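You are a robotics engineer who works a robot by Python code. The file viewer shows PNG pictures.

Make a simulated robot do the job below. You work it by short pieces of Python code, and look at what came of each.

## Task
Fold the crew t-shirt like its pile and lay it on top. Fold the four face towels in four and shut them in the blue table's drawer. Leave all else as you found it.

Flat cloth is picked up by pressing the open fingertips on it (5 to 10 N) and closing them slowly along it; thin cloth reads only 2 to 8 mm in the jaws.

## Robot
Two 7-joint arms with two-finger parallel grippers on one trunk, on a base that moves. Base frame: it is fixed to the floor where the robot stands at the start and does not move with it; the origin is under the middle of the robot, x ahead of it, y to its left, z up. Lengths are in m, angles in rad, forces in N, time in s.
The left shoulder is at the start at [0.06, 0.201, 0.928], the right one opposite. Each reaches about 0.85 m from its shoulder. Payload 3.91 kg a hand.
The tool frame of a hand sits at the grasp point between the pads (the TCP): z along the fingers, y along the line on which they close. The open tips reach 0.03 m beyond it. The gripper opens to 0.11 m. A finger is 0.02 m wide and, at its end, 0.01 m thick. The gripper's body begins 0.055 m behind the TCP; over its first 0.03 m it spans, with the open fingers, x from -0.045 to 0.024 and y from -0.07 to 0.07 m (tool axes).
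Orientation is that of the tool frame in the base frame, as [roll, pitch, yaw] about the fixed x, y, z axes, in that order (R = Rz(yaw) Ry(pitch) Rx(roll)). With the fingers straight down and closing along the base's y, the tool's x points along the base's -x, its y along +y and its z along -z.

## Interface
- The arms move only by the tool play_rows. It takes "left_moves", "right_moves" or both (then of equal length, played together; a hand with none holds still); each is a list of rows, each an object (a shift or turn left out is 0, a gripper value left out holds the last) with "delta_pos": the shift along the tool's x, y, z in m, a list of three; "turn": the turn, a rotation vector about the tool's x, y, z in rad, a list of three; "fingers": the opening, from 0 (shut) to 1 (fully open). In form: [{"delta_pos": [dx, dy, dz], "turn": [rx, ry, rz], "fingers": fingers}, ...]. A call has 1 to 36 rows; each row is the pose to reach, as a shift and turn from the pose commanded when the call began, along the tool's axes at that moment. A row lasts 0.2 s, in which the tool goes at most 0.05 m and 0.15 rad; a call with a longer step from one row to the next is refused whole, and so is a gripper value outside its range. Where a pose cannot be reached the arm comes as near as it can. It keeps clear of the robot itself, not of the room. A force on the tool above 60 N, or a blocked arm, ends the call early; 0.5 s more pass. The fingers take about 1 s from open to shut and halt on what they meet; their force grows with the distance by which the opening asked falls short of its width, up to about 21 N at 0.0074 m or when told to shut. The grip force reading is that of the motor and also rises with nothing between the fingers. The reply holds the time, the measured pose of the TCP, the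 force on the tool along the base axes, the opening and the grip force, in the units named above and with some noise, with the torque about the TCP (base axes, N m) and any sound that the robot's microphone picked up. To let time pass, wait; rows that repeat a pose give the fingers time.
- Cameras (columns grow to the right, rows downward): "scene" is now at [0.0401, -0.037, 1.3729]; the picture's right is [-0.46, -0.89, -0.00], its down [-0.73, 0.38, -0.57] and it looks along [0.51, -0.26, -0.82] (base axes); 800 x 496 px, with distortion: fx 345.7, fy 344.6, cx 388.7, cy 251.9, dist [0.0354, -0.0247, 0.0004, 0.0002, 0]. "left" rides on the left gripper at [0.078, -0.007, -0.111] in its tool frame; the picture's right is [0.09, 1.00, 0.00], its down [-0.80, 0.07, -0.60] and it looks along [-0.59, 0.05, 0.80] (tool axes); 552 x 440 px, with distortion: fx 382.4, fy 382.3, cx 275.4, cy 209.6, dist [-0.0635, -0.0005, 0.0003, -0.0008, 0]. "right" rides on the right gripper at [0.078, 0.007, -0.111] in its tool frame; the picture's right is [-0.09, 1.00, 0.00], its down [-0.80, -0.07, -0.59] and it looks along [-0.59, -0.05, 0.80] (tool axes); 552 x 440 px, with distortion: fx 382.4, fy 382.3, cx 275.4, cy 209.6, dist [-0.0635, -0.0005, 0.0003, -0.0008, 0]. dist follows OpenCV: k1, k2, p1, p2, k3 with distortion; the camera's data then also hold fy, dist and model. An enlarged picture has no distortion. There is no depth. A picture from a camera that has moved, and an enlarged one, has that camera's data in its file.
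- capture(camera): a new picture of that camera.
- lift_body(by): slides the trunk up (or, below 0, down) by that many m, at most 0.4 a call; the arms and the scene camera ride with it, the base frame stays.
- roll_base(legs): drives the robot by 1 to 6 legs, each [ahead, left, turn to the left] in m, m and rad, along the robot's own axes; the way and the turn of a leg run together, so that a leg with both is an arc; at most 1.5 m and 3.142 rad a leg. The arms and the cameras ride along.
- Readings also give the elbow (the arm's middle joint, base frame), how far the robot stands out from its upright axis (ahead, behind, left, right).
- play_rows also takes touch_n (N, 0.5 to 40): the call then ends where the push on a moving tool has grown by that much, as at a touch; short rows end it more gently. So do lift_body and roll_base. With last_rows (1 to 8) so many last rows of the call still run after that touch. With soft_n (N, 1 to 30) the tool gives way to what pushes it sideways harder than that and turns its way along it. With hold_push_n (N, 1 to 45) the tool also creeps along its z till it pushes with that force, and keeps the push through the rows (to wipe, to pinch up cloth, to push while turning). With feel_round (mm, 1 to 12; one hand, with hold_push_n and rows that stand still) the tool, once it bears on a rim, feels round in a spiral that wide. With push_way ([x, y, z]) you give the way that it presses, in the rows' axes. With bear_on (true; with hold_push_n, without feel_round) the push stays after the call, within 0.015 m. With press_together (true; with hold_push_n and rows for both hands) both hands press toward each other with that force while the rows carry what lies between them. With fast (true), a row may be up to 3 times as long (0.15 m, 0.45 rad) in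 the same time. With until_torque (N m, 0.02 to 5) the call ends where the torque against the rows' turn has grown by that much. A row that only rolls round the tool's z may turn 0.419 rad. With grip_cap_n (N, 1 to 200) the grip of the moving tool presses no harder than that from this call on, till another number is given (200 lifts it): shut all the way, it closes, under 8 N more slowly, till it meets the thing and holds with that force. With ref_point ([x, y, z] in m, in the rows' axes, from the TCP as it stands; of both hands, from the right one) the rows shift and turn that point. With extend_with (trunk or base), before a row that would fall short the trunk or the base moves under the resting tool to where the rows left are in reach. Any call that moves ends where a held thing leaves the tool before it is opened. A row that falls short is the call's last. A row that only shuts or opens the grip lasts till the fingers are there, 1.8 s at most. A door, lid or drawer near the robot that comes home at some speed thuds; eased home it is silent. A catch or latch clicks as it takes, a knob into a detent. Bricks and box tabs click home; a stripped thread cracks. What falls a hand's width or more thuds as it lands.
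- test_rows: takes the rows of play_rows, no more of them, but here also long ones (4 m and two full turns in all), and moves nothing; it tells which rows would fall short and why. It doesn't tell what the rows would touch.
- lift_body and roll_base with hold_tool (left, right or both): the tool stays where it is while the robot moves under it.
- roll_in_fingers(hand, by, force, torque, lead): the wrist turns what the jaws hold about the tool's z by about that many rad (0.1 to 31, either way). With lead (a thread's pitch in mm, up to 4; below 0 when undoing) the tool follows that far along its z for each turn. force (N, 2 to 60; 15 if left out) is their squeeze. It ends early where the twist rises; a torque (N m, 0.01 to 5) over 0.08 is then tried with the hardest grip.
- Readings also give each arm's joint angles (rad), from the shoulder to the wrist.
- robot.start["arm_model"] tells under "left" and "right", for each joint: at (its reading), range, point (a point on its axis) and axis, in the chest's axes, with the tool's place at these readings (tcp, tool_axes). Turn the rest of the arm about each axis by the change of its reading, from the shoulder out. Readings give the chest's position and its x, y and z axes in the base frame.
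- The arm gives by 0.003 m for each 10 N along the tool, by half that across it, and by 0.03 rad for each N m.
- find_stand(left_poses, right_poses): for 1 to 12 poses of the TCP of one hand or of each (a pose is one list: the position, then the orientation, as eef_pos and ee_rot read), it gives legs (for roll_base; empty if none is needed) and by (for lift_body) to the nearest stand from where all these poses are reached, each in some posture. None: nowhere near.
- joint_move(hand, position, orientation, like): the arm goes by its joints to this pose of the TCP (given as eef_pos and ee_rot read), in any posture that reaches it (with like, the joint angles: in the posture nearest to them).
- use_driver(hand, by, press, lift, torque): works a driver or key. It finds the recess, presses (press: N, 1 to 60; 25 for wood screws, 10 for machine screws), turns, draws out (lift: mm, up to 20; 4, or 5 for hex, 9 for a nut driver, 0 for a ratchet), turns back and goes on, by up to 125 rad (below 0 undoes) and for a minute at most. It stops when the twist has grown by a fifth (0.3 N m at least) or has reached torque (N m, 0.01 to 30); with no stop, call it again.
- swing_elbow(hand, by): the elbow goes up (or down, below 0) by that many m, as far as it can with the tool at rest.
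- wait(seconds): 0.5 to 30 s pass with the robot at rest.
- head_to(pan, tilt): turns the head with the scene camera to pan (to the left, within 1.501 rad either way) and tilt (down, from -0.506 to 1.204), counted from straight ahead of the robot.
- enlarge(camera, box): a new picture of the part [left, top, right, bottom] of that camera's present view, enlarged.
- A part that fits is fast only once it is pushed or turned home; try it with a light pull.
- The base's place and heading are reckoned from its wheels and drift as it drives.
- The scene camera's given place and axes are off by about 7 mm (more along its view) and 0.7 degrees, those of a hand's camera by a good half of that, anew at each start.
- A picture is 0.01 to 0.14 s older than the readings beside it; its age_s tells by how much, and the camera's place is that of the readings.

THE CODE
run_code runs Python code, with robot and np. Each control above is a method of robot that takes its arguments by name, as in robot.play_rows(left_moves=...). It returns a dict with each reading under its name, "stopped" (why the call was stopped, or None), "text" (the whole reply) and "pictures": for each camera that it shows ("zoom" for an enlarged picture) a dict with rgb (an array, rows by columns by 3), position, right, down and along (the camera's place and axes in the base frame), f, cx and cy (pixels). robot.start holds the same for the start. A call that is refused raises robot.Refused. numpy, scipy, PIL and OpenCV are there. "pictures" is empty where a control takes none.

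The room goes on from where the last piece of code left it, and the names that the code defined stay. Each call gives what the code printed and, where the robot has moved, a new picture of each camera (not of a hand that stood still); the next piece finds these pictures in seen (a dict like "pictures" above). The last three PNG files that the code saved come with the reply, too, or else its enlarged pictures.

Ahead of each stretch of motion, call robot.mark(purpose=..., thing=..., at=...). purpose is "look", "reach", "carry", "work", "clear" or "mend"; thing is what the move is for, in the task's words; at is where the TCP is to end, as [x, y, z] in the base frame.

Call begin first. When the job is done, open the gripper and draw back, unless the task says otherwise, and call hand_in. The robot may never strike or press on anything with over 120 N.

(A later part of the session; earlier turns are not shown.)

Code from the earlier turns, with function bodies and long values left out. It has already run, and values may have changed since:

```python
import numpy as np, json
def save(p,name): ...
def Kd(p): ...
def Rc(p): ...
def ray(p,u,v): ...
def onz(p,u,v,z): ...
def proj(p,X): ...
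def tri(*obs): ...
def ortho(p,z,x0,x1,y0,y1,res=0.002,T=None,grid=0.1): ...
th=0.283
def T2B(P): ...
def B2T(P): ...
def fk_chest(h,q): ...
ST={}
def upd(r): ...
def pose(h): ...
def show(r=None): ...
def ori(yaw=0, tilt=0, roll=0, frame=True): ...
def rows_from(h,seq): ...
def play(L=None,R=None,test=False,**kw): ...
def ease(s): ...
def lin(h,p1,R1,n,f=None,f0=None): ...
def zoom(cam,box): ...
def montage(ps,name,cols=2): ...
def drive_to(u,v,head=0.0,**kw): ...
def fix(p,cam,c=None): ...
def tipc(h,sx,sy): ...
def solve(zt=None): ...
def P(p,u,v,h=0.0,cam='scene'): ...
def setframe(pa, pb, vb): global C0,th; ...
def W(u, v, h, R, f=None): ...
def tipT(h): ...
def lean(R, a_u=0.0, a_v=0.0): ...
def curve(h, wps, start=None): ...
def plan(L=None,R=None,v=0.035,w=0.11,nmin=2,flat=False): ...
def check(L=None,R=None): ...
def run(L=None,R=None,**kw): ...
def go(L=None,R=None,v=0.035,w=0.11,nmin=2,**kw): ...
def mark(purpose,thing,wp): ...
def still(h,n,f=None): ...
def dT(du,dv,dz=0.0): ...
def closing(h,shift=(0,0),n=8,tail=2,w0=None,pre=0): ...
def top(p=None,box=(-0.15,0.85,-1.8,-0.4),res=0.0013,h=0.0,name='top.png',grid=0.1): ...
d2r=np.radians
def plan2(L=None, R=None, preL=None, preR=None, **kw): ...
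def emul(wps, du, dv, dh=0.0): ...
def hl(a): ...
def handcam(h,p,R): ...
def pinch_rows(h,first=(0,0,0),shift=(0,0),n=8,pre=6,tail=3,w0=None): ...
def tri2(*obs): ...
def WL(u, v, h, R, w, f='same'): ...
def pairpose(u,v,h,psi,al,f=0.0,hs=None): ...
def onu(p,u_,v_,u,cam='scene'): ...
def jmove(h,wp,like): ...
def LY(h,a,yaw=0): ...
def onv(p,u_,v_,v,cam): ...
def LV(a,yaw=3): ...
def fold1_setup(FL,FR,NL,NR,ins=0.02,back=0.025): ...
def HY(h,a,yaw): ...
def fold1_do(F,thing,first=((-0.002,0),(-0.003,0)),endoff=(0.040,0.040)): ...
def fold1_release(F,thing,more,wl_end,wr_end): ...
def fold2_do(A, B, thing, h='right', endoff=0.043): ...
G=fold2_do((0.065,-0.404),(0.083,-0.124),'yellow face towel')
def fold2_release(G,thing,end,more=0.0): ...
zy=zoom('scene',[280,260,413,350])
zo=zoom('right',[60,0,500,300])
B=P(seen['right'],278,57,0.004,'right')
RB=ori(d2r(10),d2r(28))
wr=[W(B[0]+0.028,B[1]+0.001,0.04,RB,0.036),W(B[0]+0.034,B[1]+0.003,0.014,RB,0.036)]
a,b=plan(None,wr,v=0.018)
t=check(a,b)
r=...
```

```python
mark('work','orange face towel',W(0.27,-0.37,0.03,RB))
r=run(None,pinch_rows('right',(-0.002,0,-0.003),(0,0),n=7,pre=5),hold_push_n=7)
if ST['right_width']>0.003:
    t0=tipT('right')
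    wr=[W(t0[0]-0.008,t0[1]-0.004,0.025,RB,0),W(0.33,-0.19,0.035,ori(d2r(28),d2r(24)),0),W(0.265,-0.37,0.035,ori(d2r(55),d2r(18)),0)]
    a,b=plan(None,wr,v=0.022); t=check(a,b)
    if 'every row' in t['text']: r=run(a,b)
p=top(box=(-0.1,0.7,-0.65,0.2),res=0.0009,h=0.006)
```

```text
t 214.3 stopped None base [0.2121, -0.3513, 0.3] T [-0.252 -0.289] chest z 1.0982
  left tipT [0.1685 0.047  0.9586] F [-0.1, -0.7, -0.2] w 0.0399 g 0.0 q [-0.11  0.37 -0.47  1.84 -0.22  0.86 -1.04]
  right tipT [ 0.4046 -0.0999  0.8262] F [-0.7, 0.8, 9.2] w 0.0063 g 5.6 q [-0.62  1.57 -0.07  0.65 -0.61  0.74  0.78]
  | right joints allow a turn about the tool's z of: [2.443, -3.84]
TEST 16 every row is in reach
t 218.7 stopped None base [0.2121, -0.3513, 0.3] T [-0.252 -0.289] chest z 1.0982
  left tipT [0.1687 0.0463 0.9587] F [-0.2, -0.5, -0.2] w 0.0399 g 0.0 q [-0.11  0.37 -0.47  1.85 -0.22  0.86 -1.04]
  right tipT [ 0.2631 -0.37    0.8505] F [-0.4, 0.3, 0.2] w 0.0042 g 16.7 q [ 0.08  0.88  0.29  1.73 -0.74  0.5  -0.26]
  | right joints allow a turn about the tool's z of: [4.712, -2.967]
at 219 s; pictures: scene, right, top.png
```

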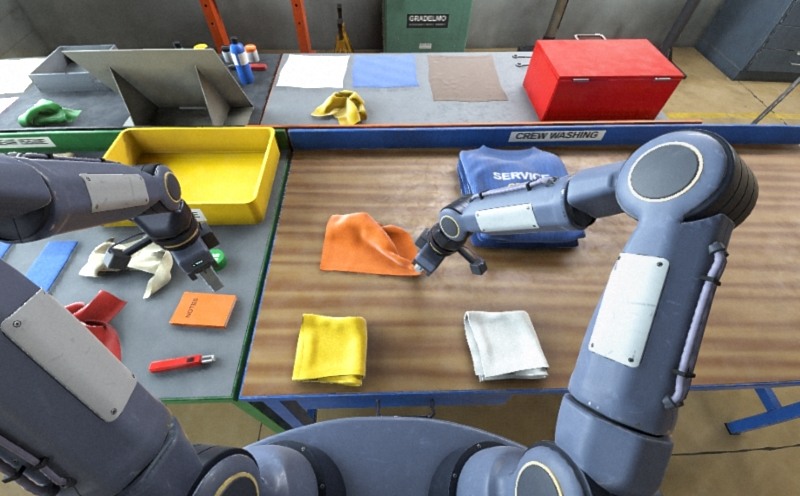

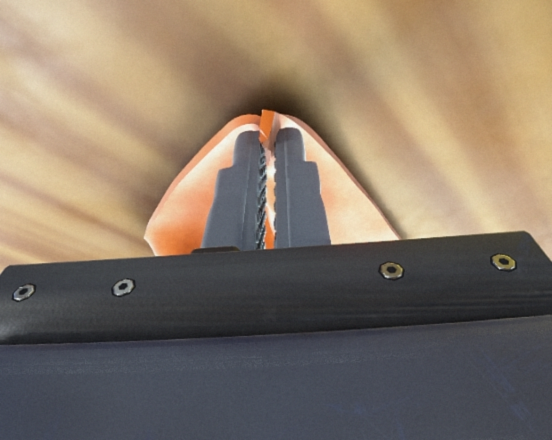

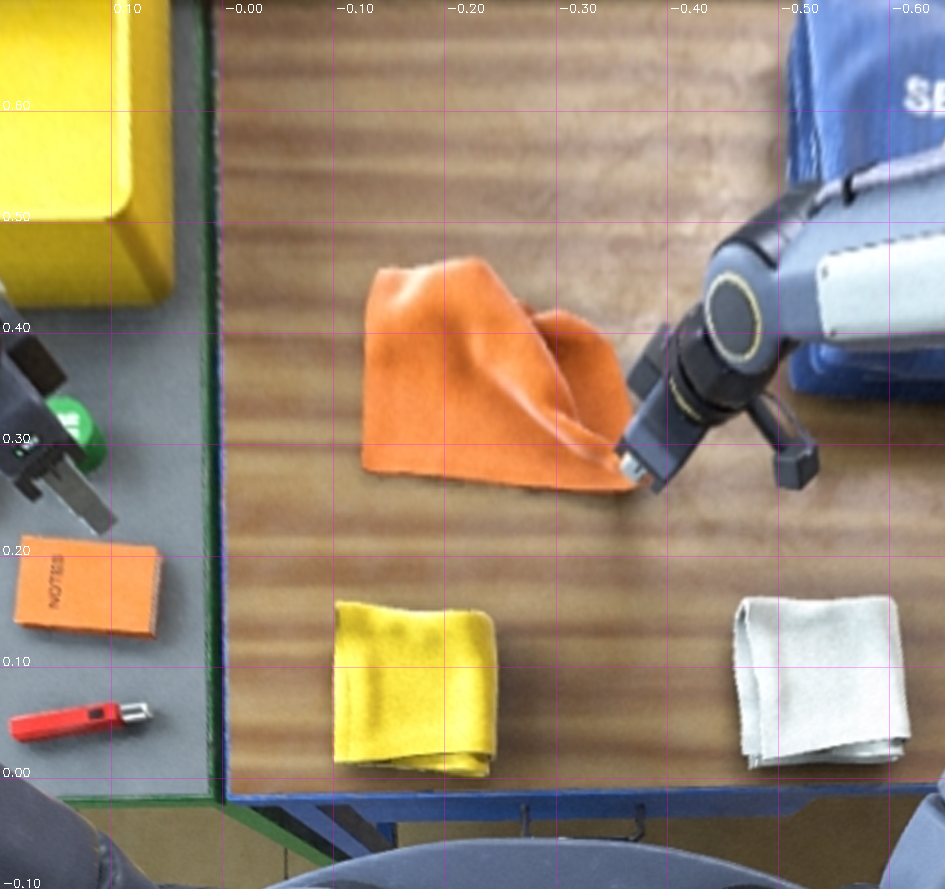

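```python
RA=ori(d2r(-48),d2r(18))
A=np.array([0.277,-0.126]); dg=np.array([np.cos(d2r(-46)),np.sin(d2r(-46))])
wl=[W(*(A+dg*0.012),0.05,RA,0.036),W(*(A+dg*0.035),0.013,RA,0.036)]
a,b=plan(wl,None,v=0.03); t=check(a,b)
mark('reach','orange face towel',wl[-1])
if 'every row' in t['text']: r=run(a,b)
```

```text
TEST 10 every row is in reach
t 221.2 stopped None base [0.2121, -0.3513, 0.3] T [-0.252 -0.289] chest z 1.0982
  left tipT [ 0.3015 -0.1519  0.8317] F [-0.3, -0.7, -0.7] w 0.0367 g 0.1 q [-0.1   0.89 -0.18  1.64  0.04  0.4  -0.9 ]
  right tipT [ 0.263  -0.37    0.8509] F [-0.3, 0.2, 0.2] w 0.0042 g 15.5 q [ 0.08  0.88  0.29  1.73 -0.74  0.5  -0.26]
  | left joints allow a turn about the tool's z of: [2.967, -4.712]
at 221 s; pictures: scene, left
```

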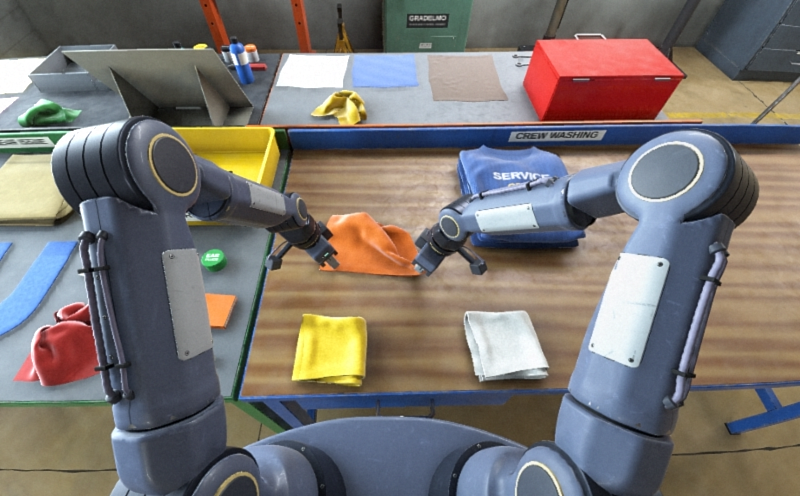

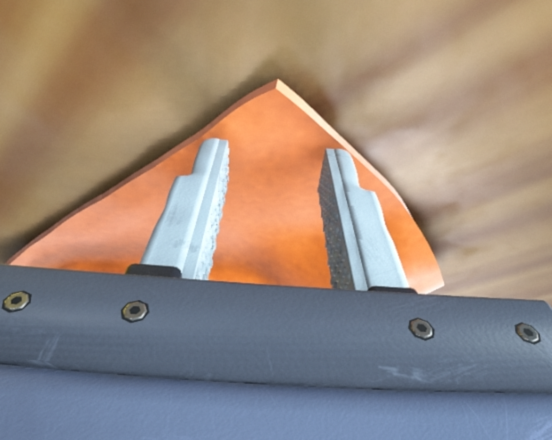

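```python
mark('work','orange face towel',W(0.21,-0.18,0.31,RA))
r=run(pinch_rows('left',(-0.002,0.002,-0.003),(0,0),n=7,pre=5),None,hold_push_n=7)
def DG(h,a): return lean(ori(d2r(-48 if h=='left' else 50),d2r(14)),d2r(a))
if ST['left_width']>0.003:
    t0=tipT('left')
    wl=[W(t0[0]-0.003,t0[1],0.035,RA,0),W(0.28,-0.165,0.16,DG('left',-10),0),W(0.215,-0.18,0.31,DG('left',-25),0)]
    wr=[W(0.268,-0.374,0.045,ori(d2r(55),d2r(18)),0),W(0.272,-0.394,0.16,DG('right',-10),0),W(0.215,-0.412,0.31,DG('right',-25),0)]
    a,b=plan(wl,wr,v=0.028); t=check(a,b)
    if 'every row' in t['text']: r=run(a,b)
```

```text
t 230.8 stopped None base [0.2121, -0.3513, 0.3] T [-0.252 -0.289] chest z 1.0982
  left tipT [ 0.301  -0.152   0.8256] F [-0.7, -2.3, 7.1] w 0.0063 g 3.7 q [-0.09  0.91 -0.17  1.64  0.04  0.39 -0.9 ]
  right tipT [ 0.263  -0.3698  0.8509] F [-0.6, 1.9, -0.1] w 0.0042 g 15.9 q [ 0.08  0.88  0.3   1.73 -0.74  0.5  -0.26]
  | left joints allow a turn about the tool's z of: [2.967, -4.712]
TEST 13 every row is in reach
t 233.8 stopped None base [0.2121, -0.3513, 0.3] T [-0.252 -0.289] chest z 1.0976
  left tipT [ 0.2138 -0.1815  1.1259] F [1.8, -6.1, -0.3] w 0.004 g 15.2 q [-0.4   0.55 -0.22  1.24  0.02  1.64 -0.54]
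  right tipT [ 0.2142 -0.4091  1.1294] F [-1.6, 5.0, -0.4] w 0.0042 g 20.5 q [ 0.02  0.61  0.5   1.2  -0.3   1.71 -0.35]
  | left joints allow a turn about the tool's z of: [2.618, -4.189]
  | right joints allow a turn about the tool's z of: [3.665, -2.967]
at 234 s; pictures: scene, right, left
```

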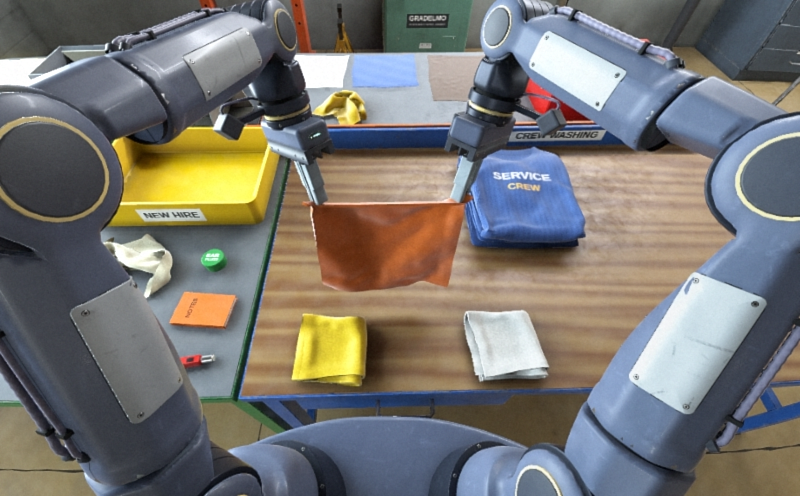

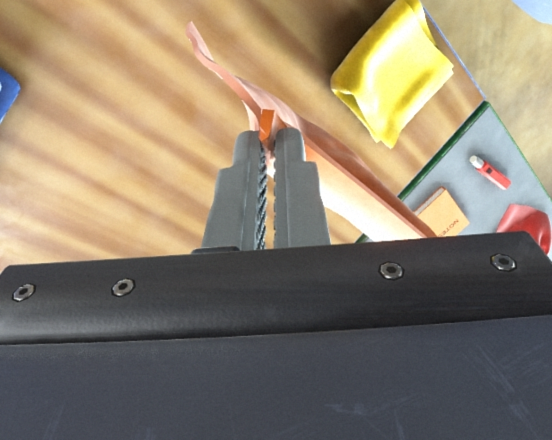

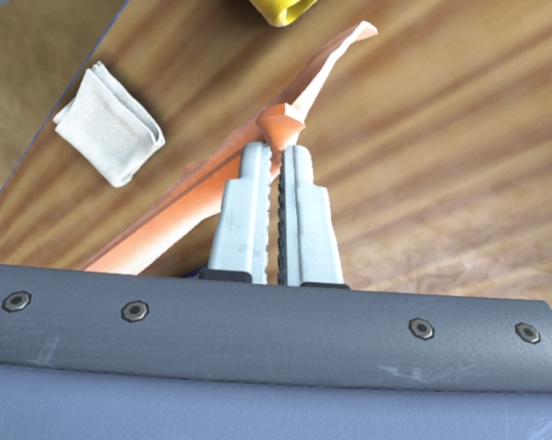

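```python
zs=zoom('scene',[290,185,485,305]); zl=zoom('left',[230,0,410,145]); zr=zoom('right',[150,0,330,145])
montage([zs,zl,zr],'m.png')
print(tri2((seen['scene'],'scene',324,283),(seen['left'],'left',377,30)))
print(tri2((seen['scene'],'scene',447,286),(seen['right'],'right',190,22)))
```

```text
(array([ 0.2035, -0.154 ,  0.0627]), [0.0001, 0.0001])
(array([ 0.1938, -0.4232,  0.0622]), [0.0005, 0.0005])
at 237 s; pictures: m.png
```

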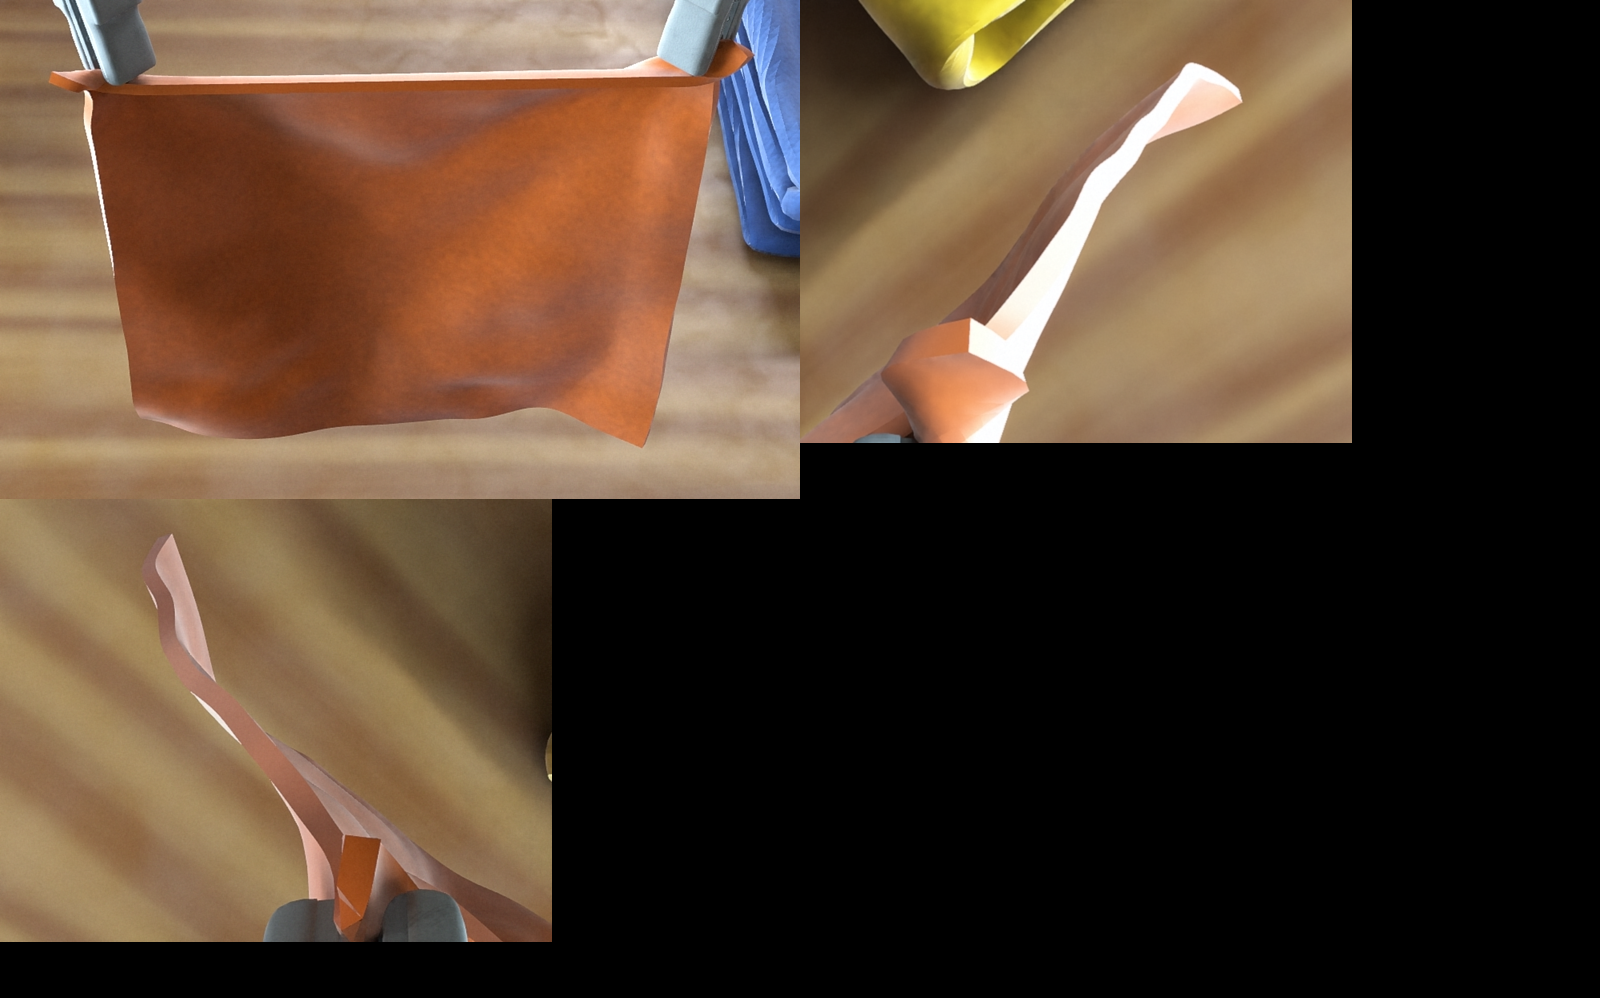

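```python
pts=[(0.195,0.27,-25),(0.215,0.248,-25),(0.265,0.228,-22),(0.325,0.18,-16),(0.385,0.12,-8)]
wl=[W(u,-0.196,hh,DG('left',al),0) for u,hh,al in pts]; wr=[W(u,-0.416,hh,DG('right',al),0) for u,hh,al in pts]
a,b=plan(wl,wr,v=0.026); a=[(p,R,None) for p,R,f in a]; b=[(p,R,None) for p,R,f in b]; t=check(a,b)
mark('work','orange face towel',wl[-1])
if 'every row' in t['text']: r=run(a,b)
p=top(box=(0.05,0.6,-0.65,0.0),res=0.0007,h=0.004)
```

```text
TEST 12 every row is in reach
t 239.6 stopped None base [0.2121, -0.3513, 0.3] T [-0.252 -0.289] chest z 1.098
  left tipT [ 0.3839 -0.194   0.9384] F [0.7, -3.4, -0.2] w 0.0038 g 14.4 q [-0.24  1.03 -0.22  0.97  0.02  1.15 -0.71]
  right tipT [ 0.3844 -0.4182  0.9387] F [-1.2, 3.0, 0.1] w 0.004 g 20.6 q [ 0.07  1.05  0.4   0.94 -0.54  1.25 -0.54]
  | left joints allow a turn about the tool's z of: [2.618, -4.014]
  | right joints allow a turn about the tool's z of: [3.84, -2.618]
at 240 s; pictures: scene, right, left, top.png
```

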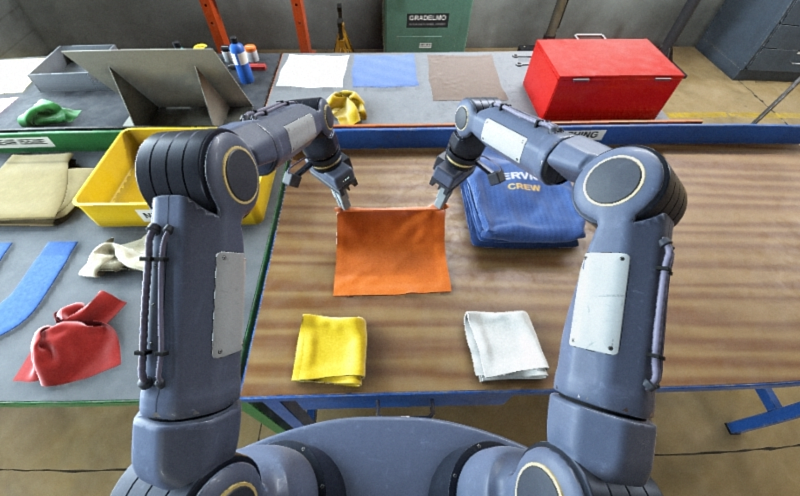

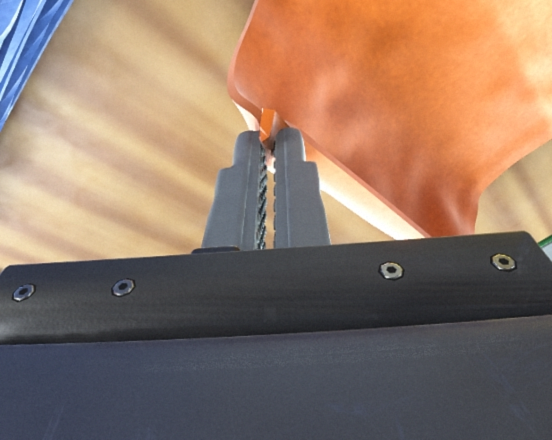

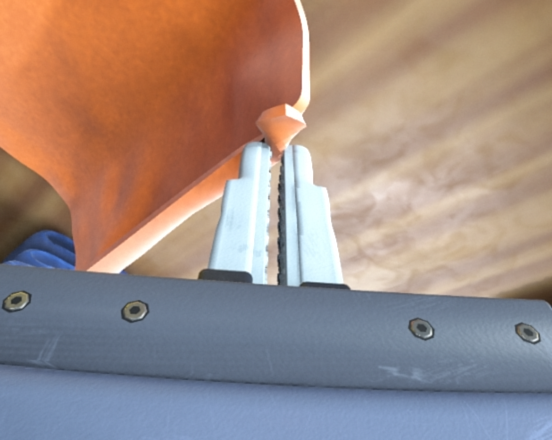

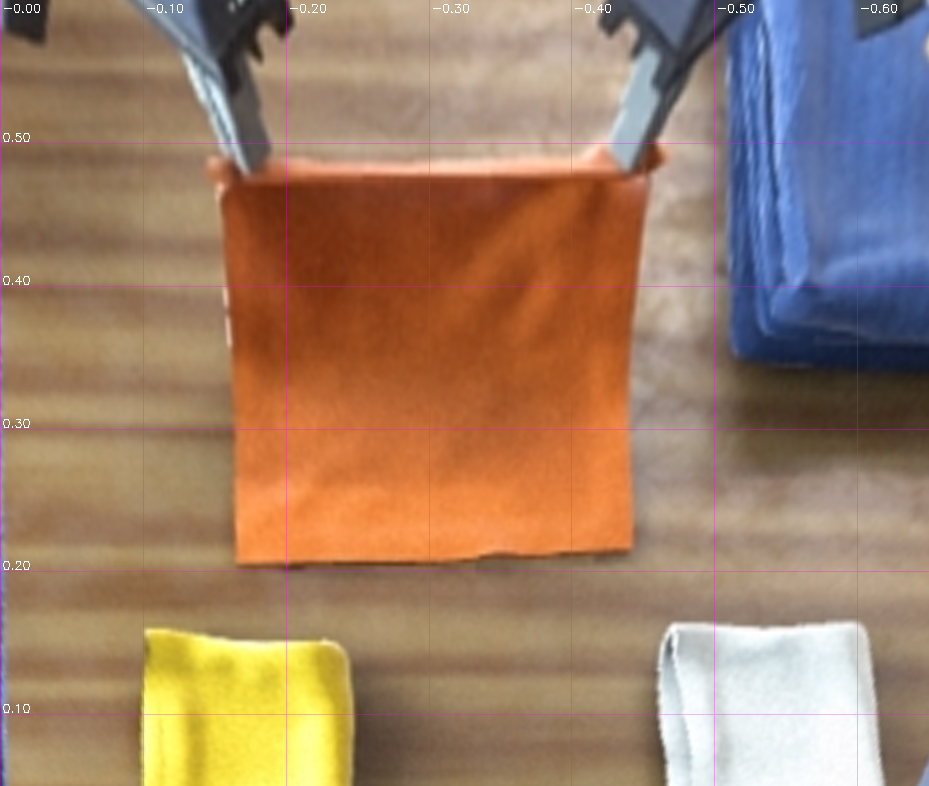

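```python
pts=[(0.365,0.10,-2),(0.315,0.082,6),(0.265,0.048,14),(0.236,0.02,18)]
wl=[W(u-0.004,-0.195,hh,DG('left',al),0) for u,hh,al in pts]; wr=[W(u+0.004,-0.414,hh,DG('right',al),0) for u,hh,al in pts]
a,b=plan(wl,wr,v=0.02); a=[(p,R,None) for p,R,f in a]; b=[(p,R,None) for p,R,f in b]; t=check(a,b)
if 'every row' in t['text']: r=run(a,b)
p=top(box=(0.05,0.6,-0.65,0.0),res=0.0007,h=0.006)
```

```text
TEST 11 every row is in reach
t 242.3 stopped None base [0.2121, -0.3513, 0.298] T [-0.252 -0.289] chest z 1.0978
  left tipT [ 0.232  -0.1936  0.8381] F [0.8, -1.8, 0.0] w 0.0038 g 14.7 q [-0.41  0.85 -0.34  2.1  -0.06 -0.22 -0.64]
  right tipT [ 0.2407 -0.4147  0.8378] F [-1.0, 2.4, 0.4] w 0.004 g 21.5 q [-0.53  0.91 -0.58  2.06 -0.89 -0.29  0.16]
  | left joints allow a turn about the tool's z of: [3.84, -5.934]
  | right joints allow a turn about the tool's z of: [6.109, -4.189]
at 242 s; pictures: scene, right, left, top.png
```

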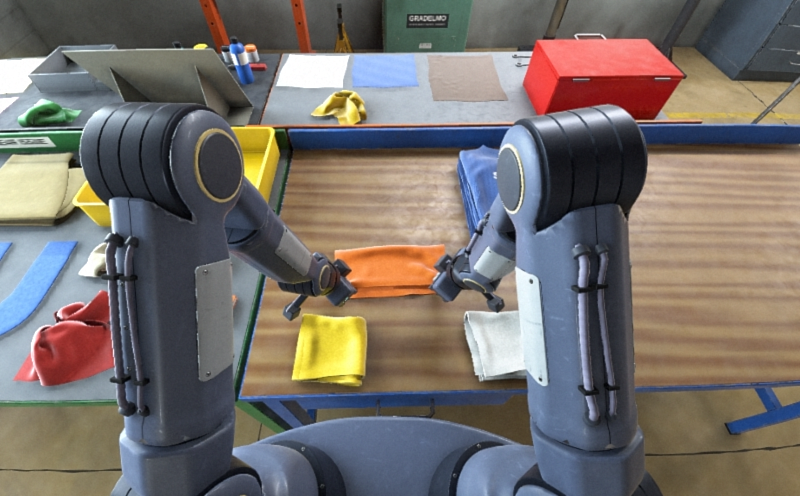

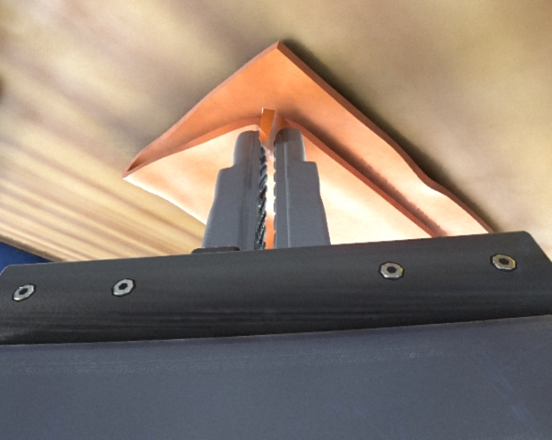

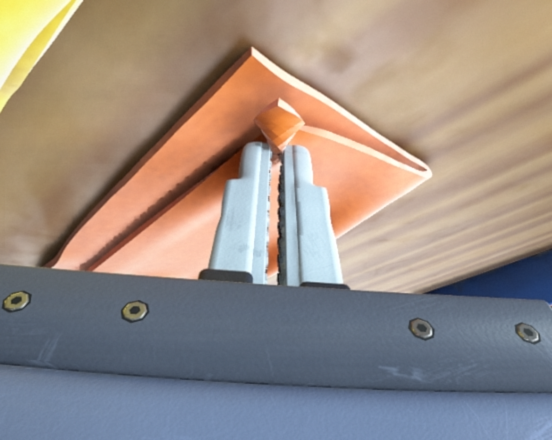

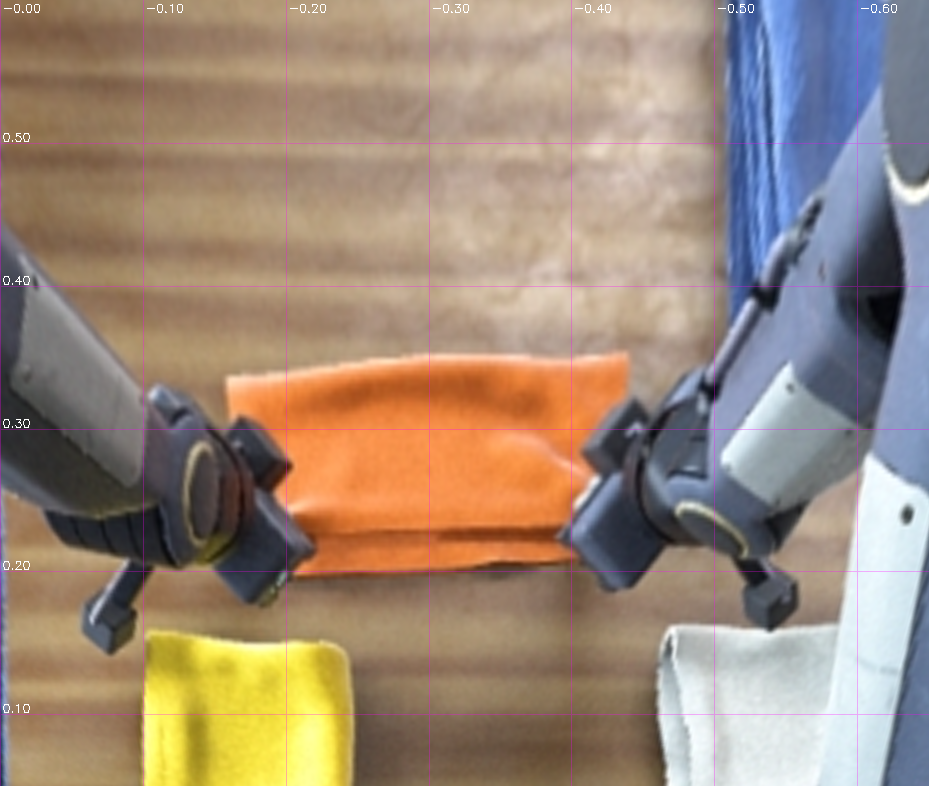

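```python
a0=[W(0.232-0.0045*k,-0.195,0.02,DG('left',18),0) for k in(1,2)]+[W(0.223-0.003*i,-0.195+0.002*i,0.02+0.001*i,DG('left',18-2*i),0.004+0.008*i) for i in(1,2,3,4)]
b0=[W(0.241-0.0045*k,-0.414,0.02,DG('right',18),0) for k in(1,2)]+[W(0.232-0.003*i,-0.414-0.002*i,0.02+0.001*i,DG('right',18-2*i),0.004+0.008*i) for i in(1,2,3,4)]
wl=[W(0.19,-0.165,0.05,DG('left',3),0.04),W(0.22,-0.09,0.10,ori(d2r(-15)),0.042)]
wr=[W(0.20,-0.44,0.05,DG('right',3),0.04),W(0.2,-0.62,0.13,ori(d2r(25),d2r(5)),0.042)]
a,b=plan2(wl,wr,a0,b0,v=0.028); t=check(a,b)
mark('clear','orange face towel',wl[-1])
if 'every row' in t['text']: r=run(a,b)
p=top(box=(0.05,0.6,-0.65,0.0),res=0.0007,h=0.006)
montage([zoom('scene',[315,225,475,325])],'m.png',1)
```

```text
TEST 16 every row is in reach
t 246.6 stopped None base [0.2121, -0.3513, 0.3] T [-0.252 -0.289] chest z 1.0979
  left tipT [ 0.2204 -0.0906  0.9202] F [-0.3, -0.6, 0.1] w 0.0401 g 0.0 q [-0.49  0.69 -0.61  1.77  0.02  0.78 -0.27]
  right tipT [ 0.1987 -0.62    0.9493] F [-0.4, 0.3, 0.1] w 0.0426 g 0.1 q [ 0.51  0.43  0.34  1.79 -0.56  0.87 -0.32]
  | left joints allow a turn about the tool's z of: [3.316, -4.014]
  | right joints allow a turn about the tool's z of: [4.538, -2.967]
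at 247 s; pictures: scene, right, left, top.png, m.png
```

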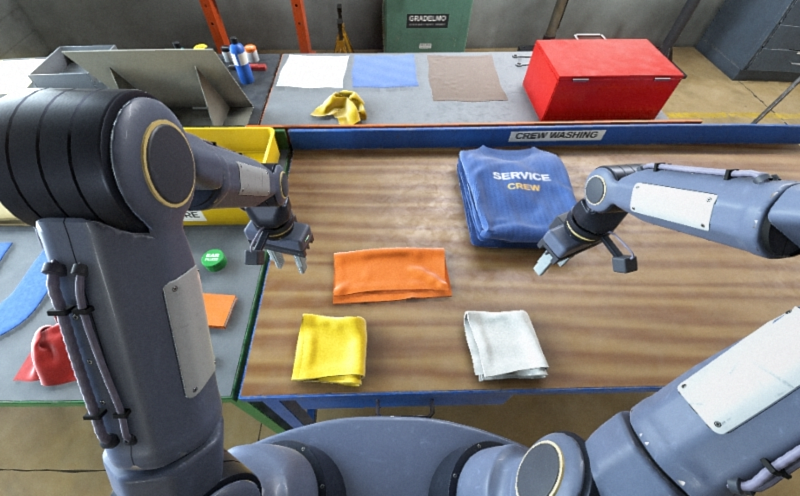

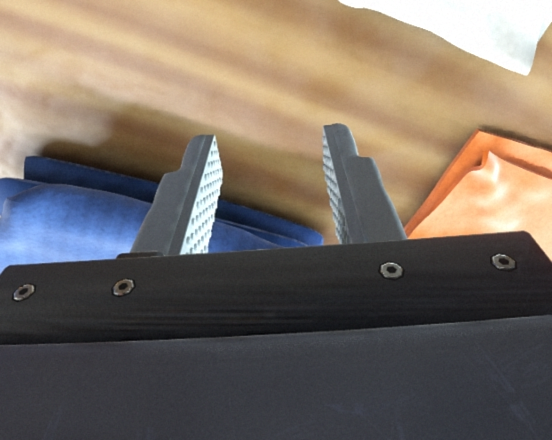

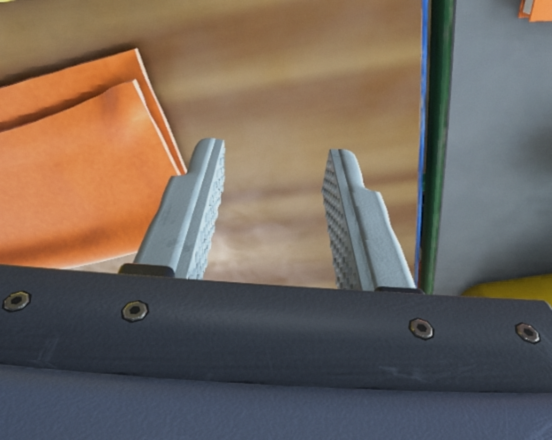

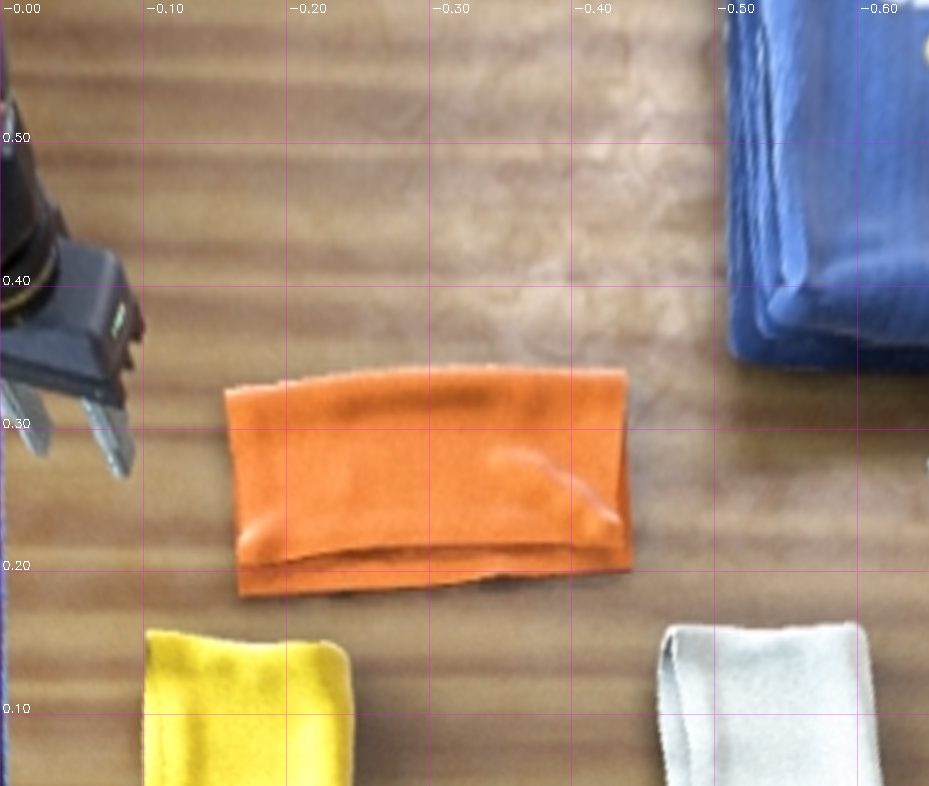

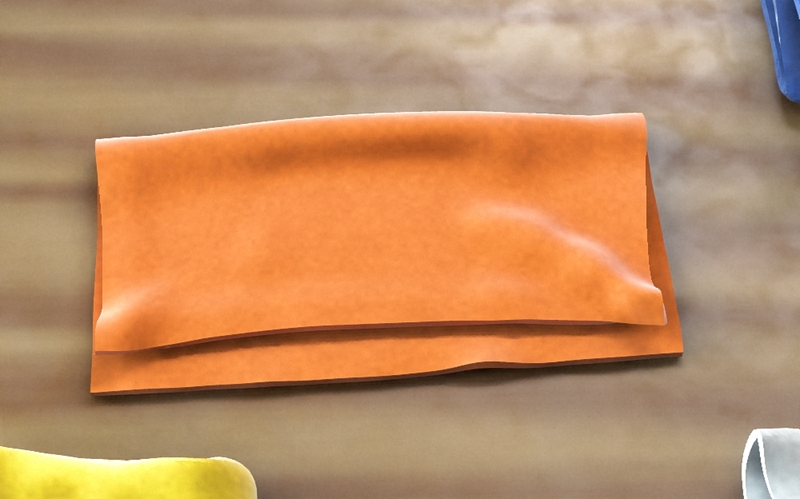

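```python
a,b=plan([W(0.265,-0.36,0.09,LV(0,2),0.042)],None,v=0.035); check(a,b)
def fold2_do(A,B,thing,h='right',endoff=0.043,via=[],apex=0.0):
    A=np.array(A,float);B=np.array(B,float); d=(B-A)/np.linalg.norm(B-A); sg=1 if d[1]>0 else -1
    yaw=float(np.degrees(np.arctan2(-d[0]*sg,d[1]*sg)))
    LVh=lambda a: LV(a*sg,yaw)
    p0=A+d*0.031
    wp=via+[W(*p0,0.045,LVh(0),0.042),W(*p0,0.014,LVh(0),0.042)]
    mark('reach',thing,wp[-1])
    one=(lambda x:(x,None)) if h=='left' else (lambda x:(None,x))
    a,b=plan(*one(wp),v=0.03,w=0.115); t=check(a,b)
    if 'every row' not in t['text']: return None
    r=run(a,b); p1=B-d*endoff
    mark('work',thing,W(*p1,0.028,LVh(0)))
    r=run(*one(pinch_rows(h,(0,0,-0.002),tuple(d*0.016),n=8,pre=5)),hold_push_n=7)
    if ST[h+'_width']<0.007: print('THIN PINCH'); return None
    p0=tipT(h)[:2]
    wp=[W(*(p0+(p1-p0)*s),hh,LVh(al),0) for s,hh,al in((0.07,0.032,-4),(0.31,0.072,-15),(0.61,0.076+apex,-27),(0.86,0.048+apex/2,-36),(1,0.028,-38))]
    a,b=plan(*one(wp),v=0.021); t=check(a,b)
    if 'every row' not in t['text']: return None
    r=run(a,b); return dict(d=d,LV=LVh,h=h,one=one)
G=fold2_do((0.272,-0.437),(0.255,-0.162),'orange face towel',h='left',endoff=0.044,via=[W(0.262,-0.34,0.085,LV(0,0),0.042)],apex=0.006)
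p=top(box=(0.05,0.6,-0.65,0.0),res=0.0007,h=0.008)
```

```text
TEST 9 every row is in reach
TEST 14 every row is in reach
t 251.5 stopped None base [0.2121, -0.3513, 0.3] T [-0.252 -0.289] chest z 1.0976
  left tipT [ 0.2701 -0.4045  0.833 ] F [-0.1, -0.5, -0.4] w 0.0401 g 0.1 q [-0.8   1.36 -0.51  1.08  0.26  0.97  0.52]
  right tipT [ 0.1987 -0.6204  0.9492] F [-0.3, 0.3, 0.3] w 0.0426 g 0.1 q [ 0.51  0.42  0.34  1.79 -0.56  0.87 -0.32]
  | left joints allow a turn about the tool's z of: [4.014, -2.793]
t 255.0 stopped None base [0.2121, -0.3513, 0.3] T [-0.252 -0.289] chest z 1.0977
  left tipT [ 0.27   -0.3898  0.8267] F [-1.0, -2.1, 8.1] w 0.0073 g 8.8 q [-0.78  1.34 -0.51  1.13  0.26  0.92  0.49]
  right tipT [ 0.1985 -0.6203  0.9493] F [-0.3, 0.4, 0.3] w 0.0426 g 0.1 q [ 0.51  0.42  0.34  1.79 -0.56  0.87 -0.32]
  | left joints allow a turn about the tool's z of: [4.014, -2.793]
TEST 13 every row is in reach
t 258.6 stopped None base [0.2121, -0.3513, 0.3] T [-0.252 -0.289] chest z 1.0976
  left tipT [ 0.2568 -0.205   0.8443] F [0.1, -0.6, -0.3] w 0.0048 g 20.8 q [ 0.11  0.91 -0.02  1.64  0.56  0.66 -0.51]
  right tipT [ 0.1987 -0.6198  0.9495] F [-0.2, 0.2, 0.5] w 0.0426 g 0.0 q [ 0.51  0.42  0.34  1.79 -0.56  0.87 -0.32]
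  | left joints allow a turn about the tool's z of: [3.665, -3.84]
at 259 s; pictures: scene, left, top.png
```

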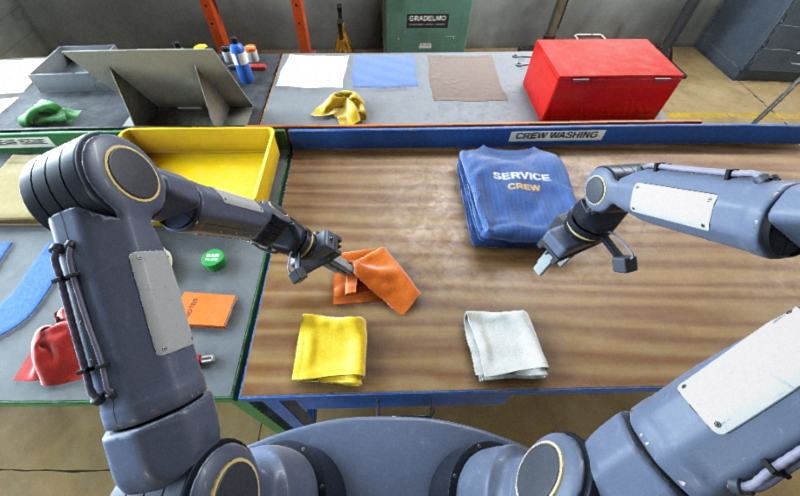

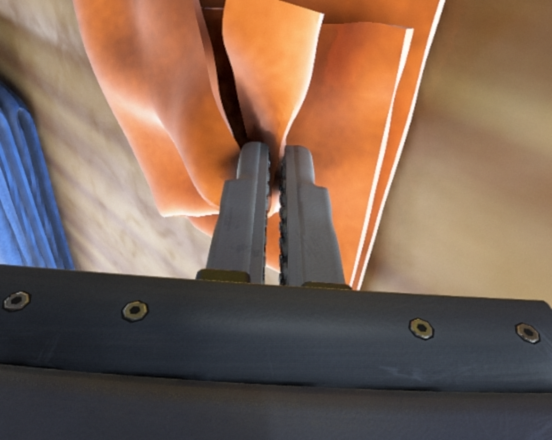

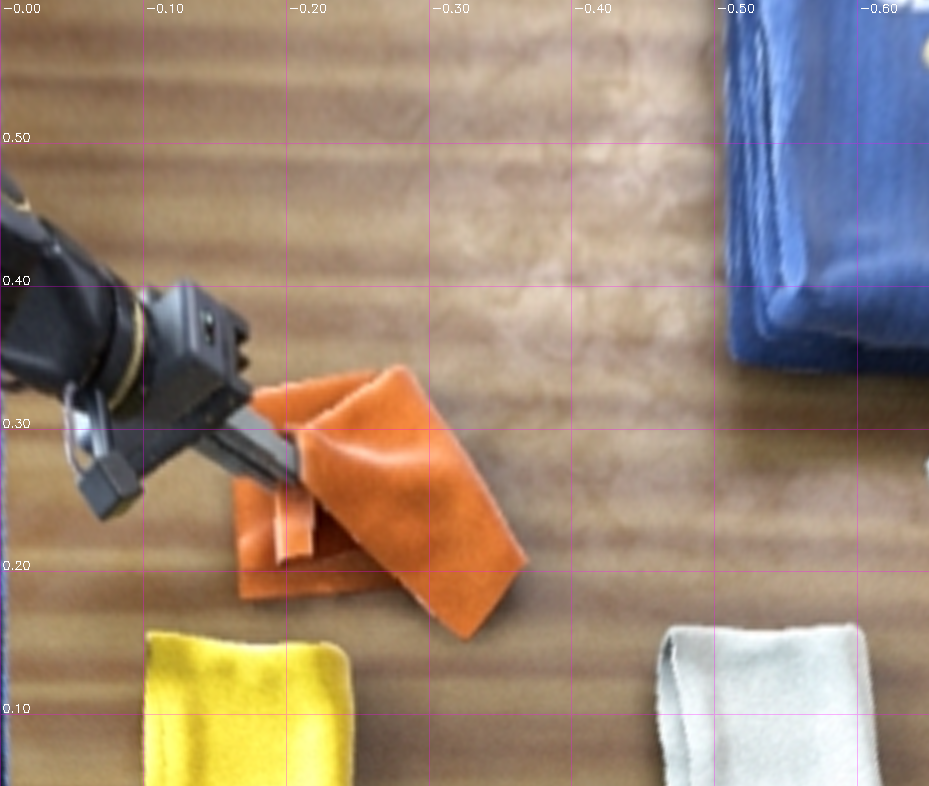

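```python
LVh=G['LV']
wp=[W(0.258,-0.225,0.07,LVh(-32),0),W(0.26,-0.285,0.125,LVh(-15),0),W(0.258,-0.35,0.095,LVh(-2),0),W(0.255,-0.40,0.035,LVh(8),0),W(0.254,-0.412,0.02,LVh(10),0)]
a,b=plan(wp,None,v=0.024); a=[(p,R,None) for p,R,f in a]; t=check(a,b)
mark('mend','orange face towel',wp[-1])
if 'every row' in t['text']: r=run(a,b)
p=top(box=(0.05,0.6,-0.65,0.0),res=0.0007,h=0.006)
```

```text
TEST 15 every row is in reach
t 262.1 stopped None base [0.2121, -0.3513, 0.3] T [-0.252 -0.289] chest z 1.098
  left tipT [ 0.2549 -0.4131  0.8385] F [0.3, -0.2, 0.3] w 0.0046 g 20.8 q [-0.85  1.43 -0.51  0.96  0.12  1.14  0.69]
  right tipT [ 0.1986 -0.6203  0.9493] F [-0.4, 0.2, 0.1] w 0.0426 g 0.1 q [ 0.51  0.42  0.34  1.79 -0.57  0.87 -0.32]
  | left joints allow a turn about the tool's z of: [4.189, -2.618]
at 262 s; pictures: scene, left, top.png
```

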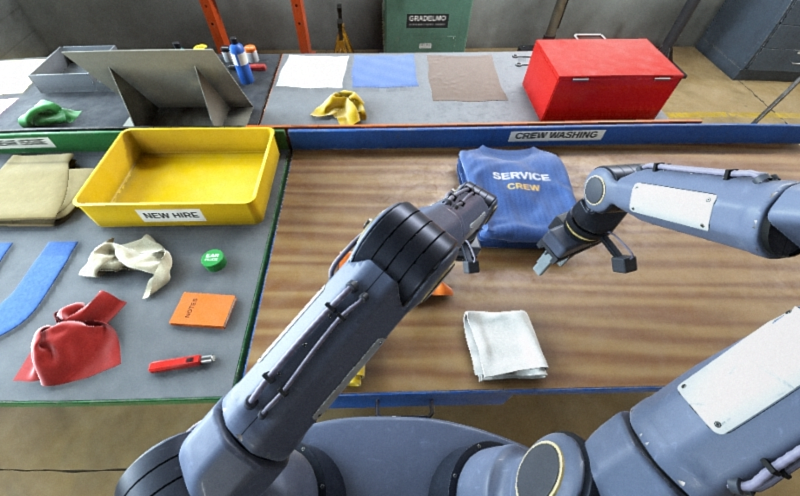

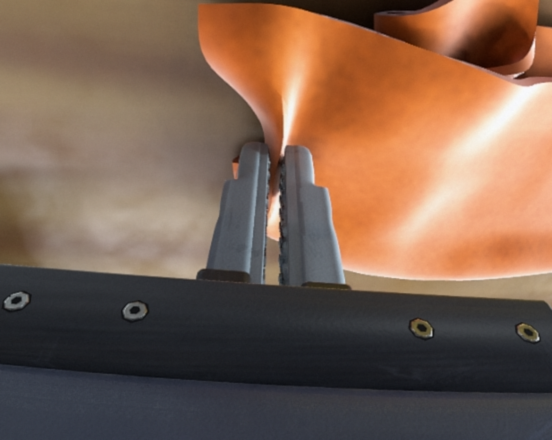

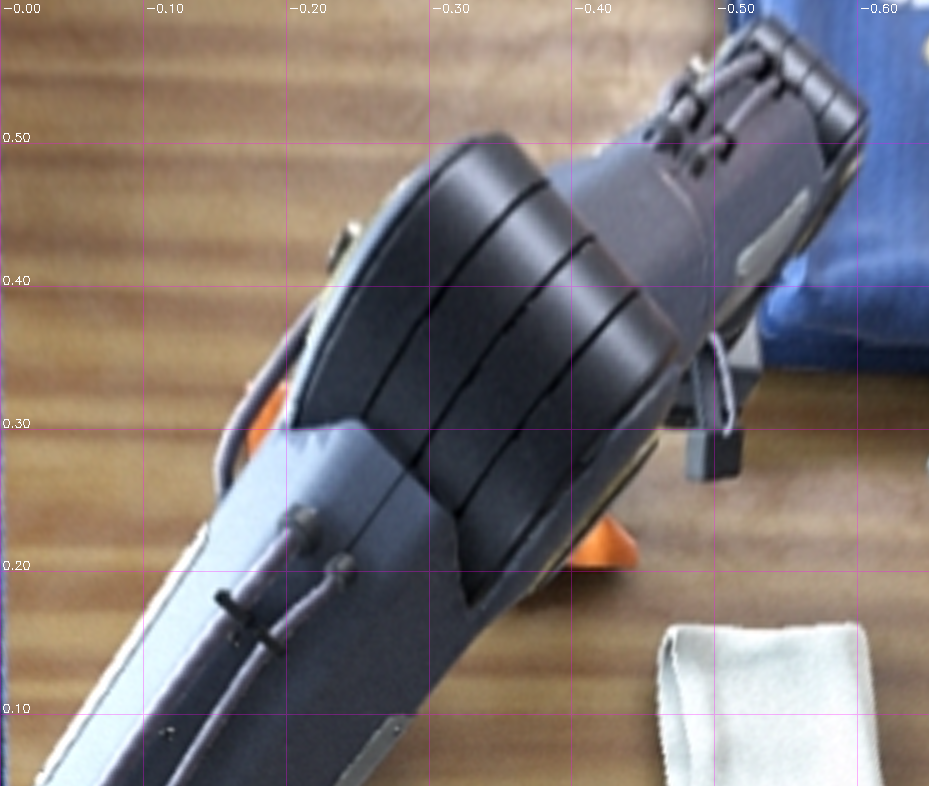

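```python
pre=[W(0.254,-0.412,0.02,LVh(10),0.005+0.009*i) for i in(1,2,3,4)]
wp=[W(0.254,-0.405,0.06,LVh(6),0.04),W(0.22,-0.25,0.10,ori(d2r(-25),d2r(10)),0.036),W(0.19,-0.135,0.085,RA,0.036)]
a,b=plan2(wp,None,pre,None,v=0.03); t=check(a,b)
if 'every row' in t['text']: r=run(a,b)
p=top(box=(0.05,0.6,-0.65,0.0),res=0.0007,h=0.006)
montage([zoom('scene',[315,225,475,325])],'m.png',1)
```

```text
TEST 17 every row is in reach
t 266.3 stopped None base [0.2121, -0.3513, 0.3] T [-0.252 -0.289] chest z 1.0975
  left tipT [ 0.1907 -0.1336  0.9047] F [0.0, -0.6, -0.6] w 0.0378 g 0.0 q [-0.12  0.5  -0.15  2.07 -0.12  0.35 -0.76]
  right tipT [ 0.1987 -0.6197  0.9495] F [-0.6, 0.2, 0.1] w 0.0426 g 0.0 q [ 0.51  0.43  0.34  1.79 -0.56  0.87 -0.32]
  | left joints allow a turn about the tool's z of: [3.142, -4.887]
at 266 s; pictures: scene, left, top.png, m.png
```

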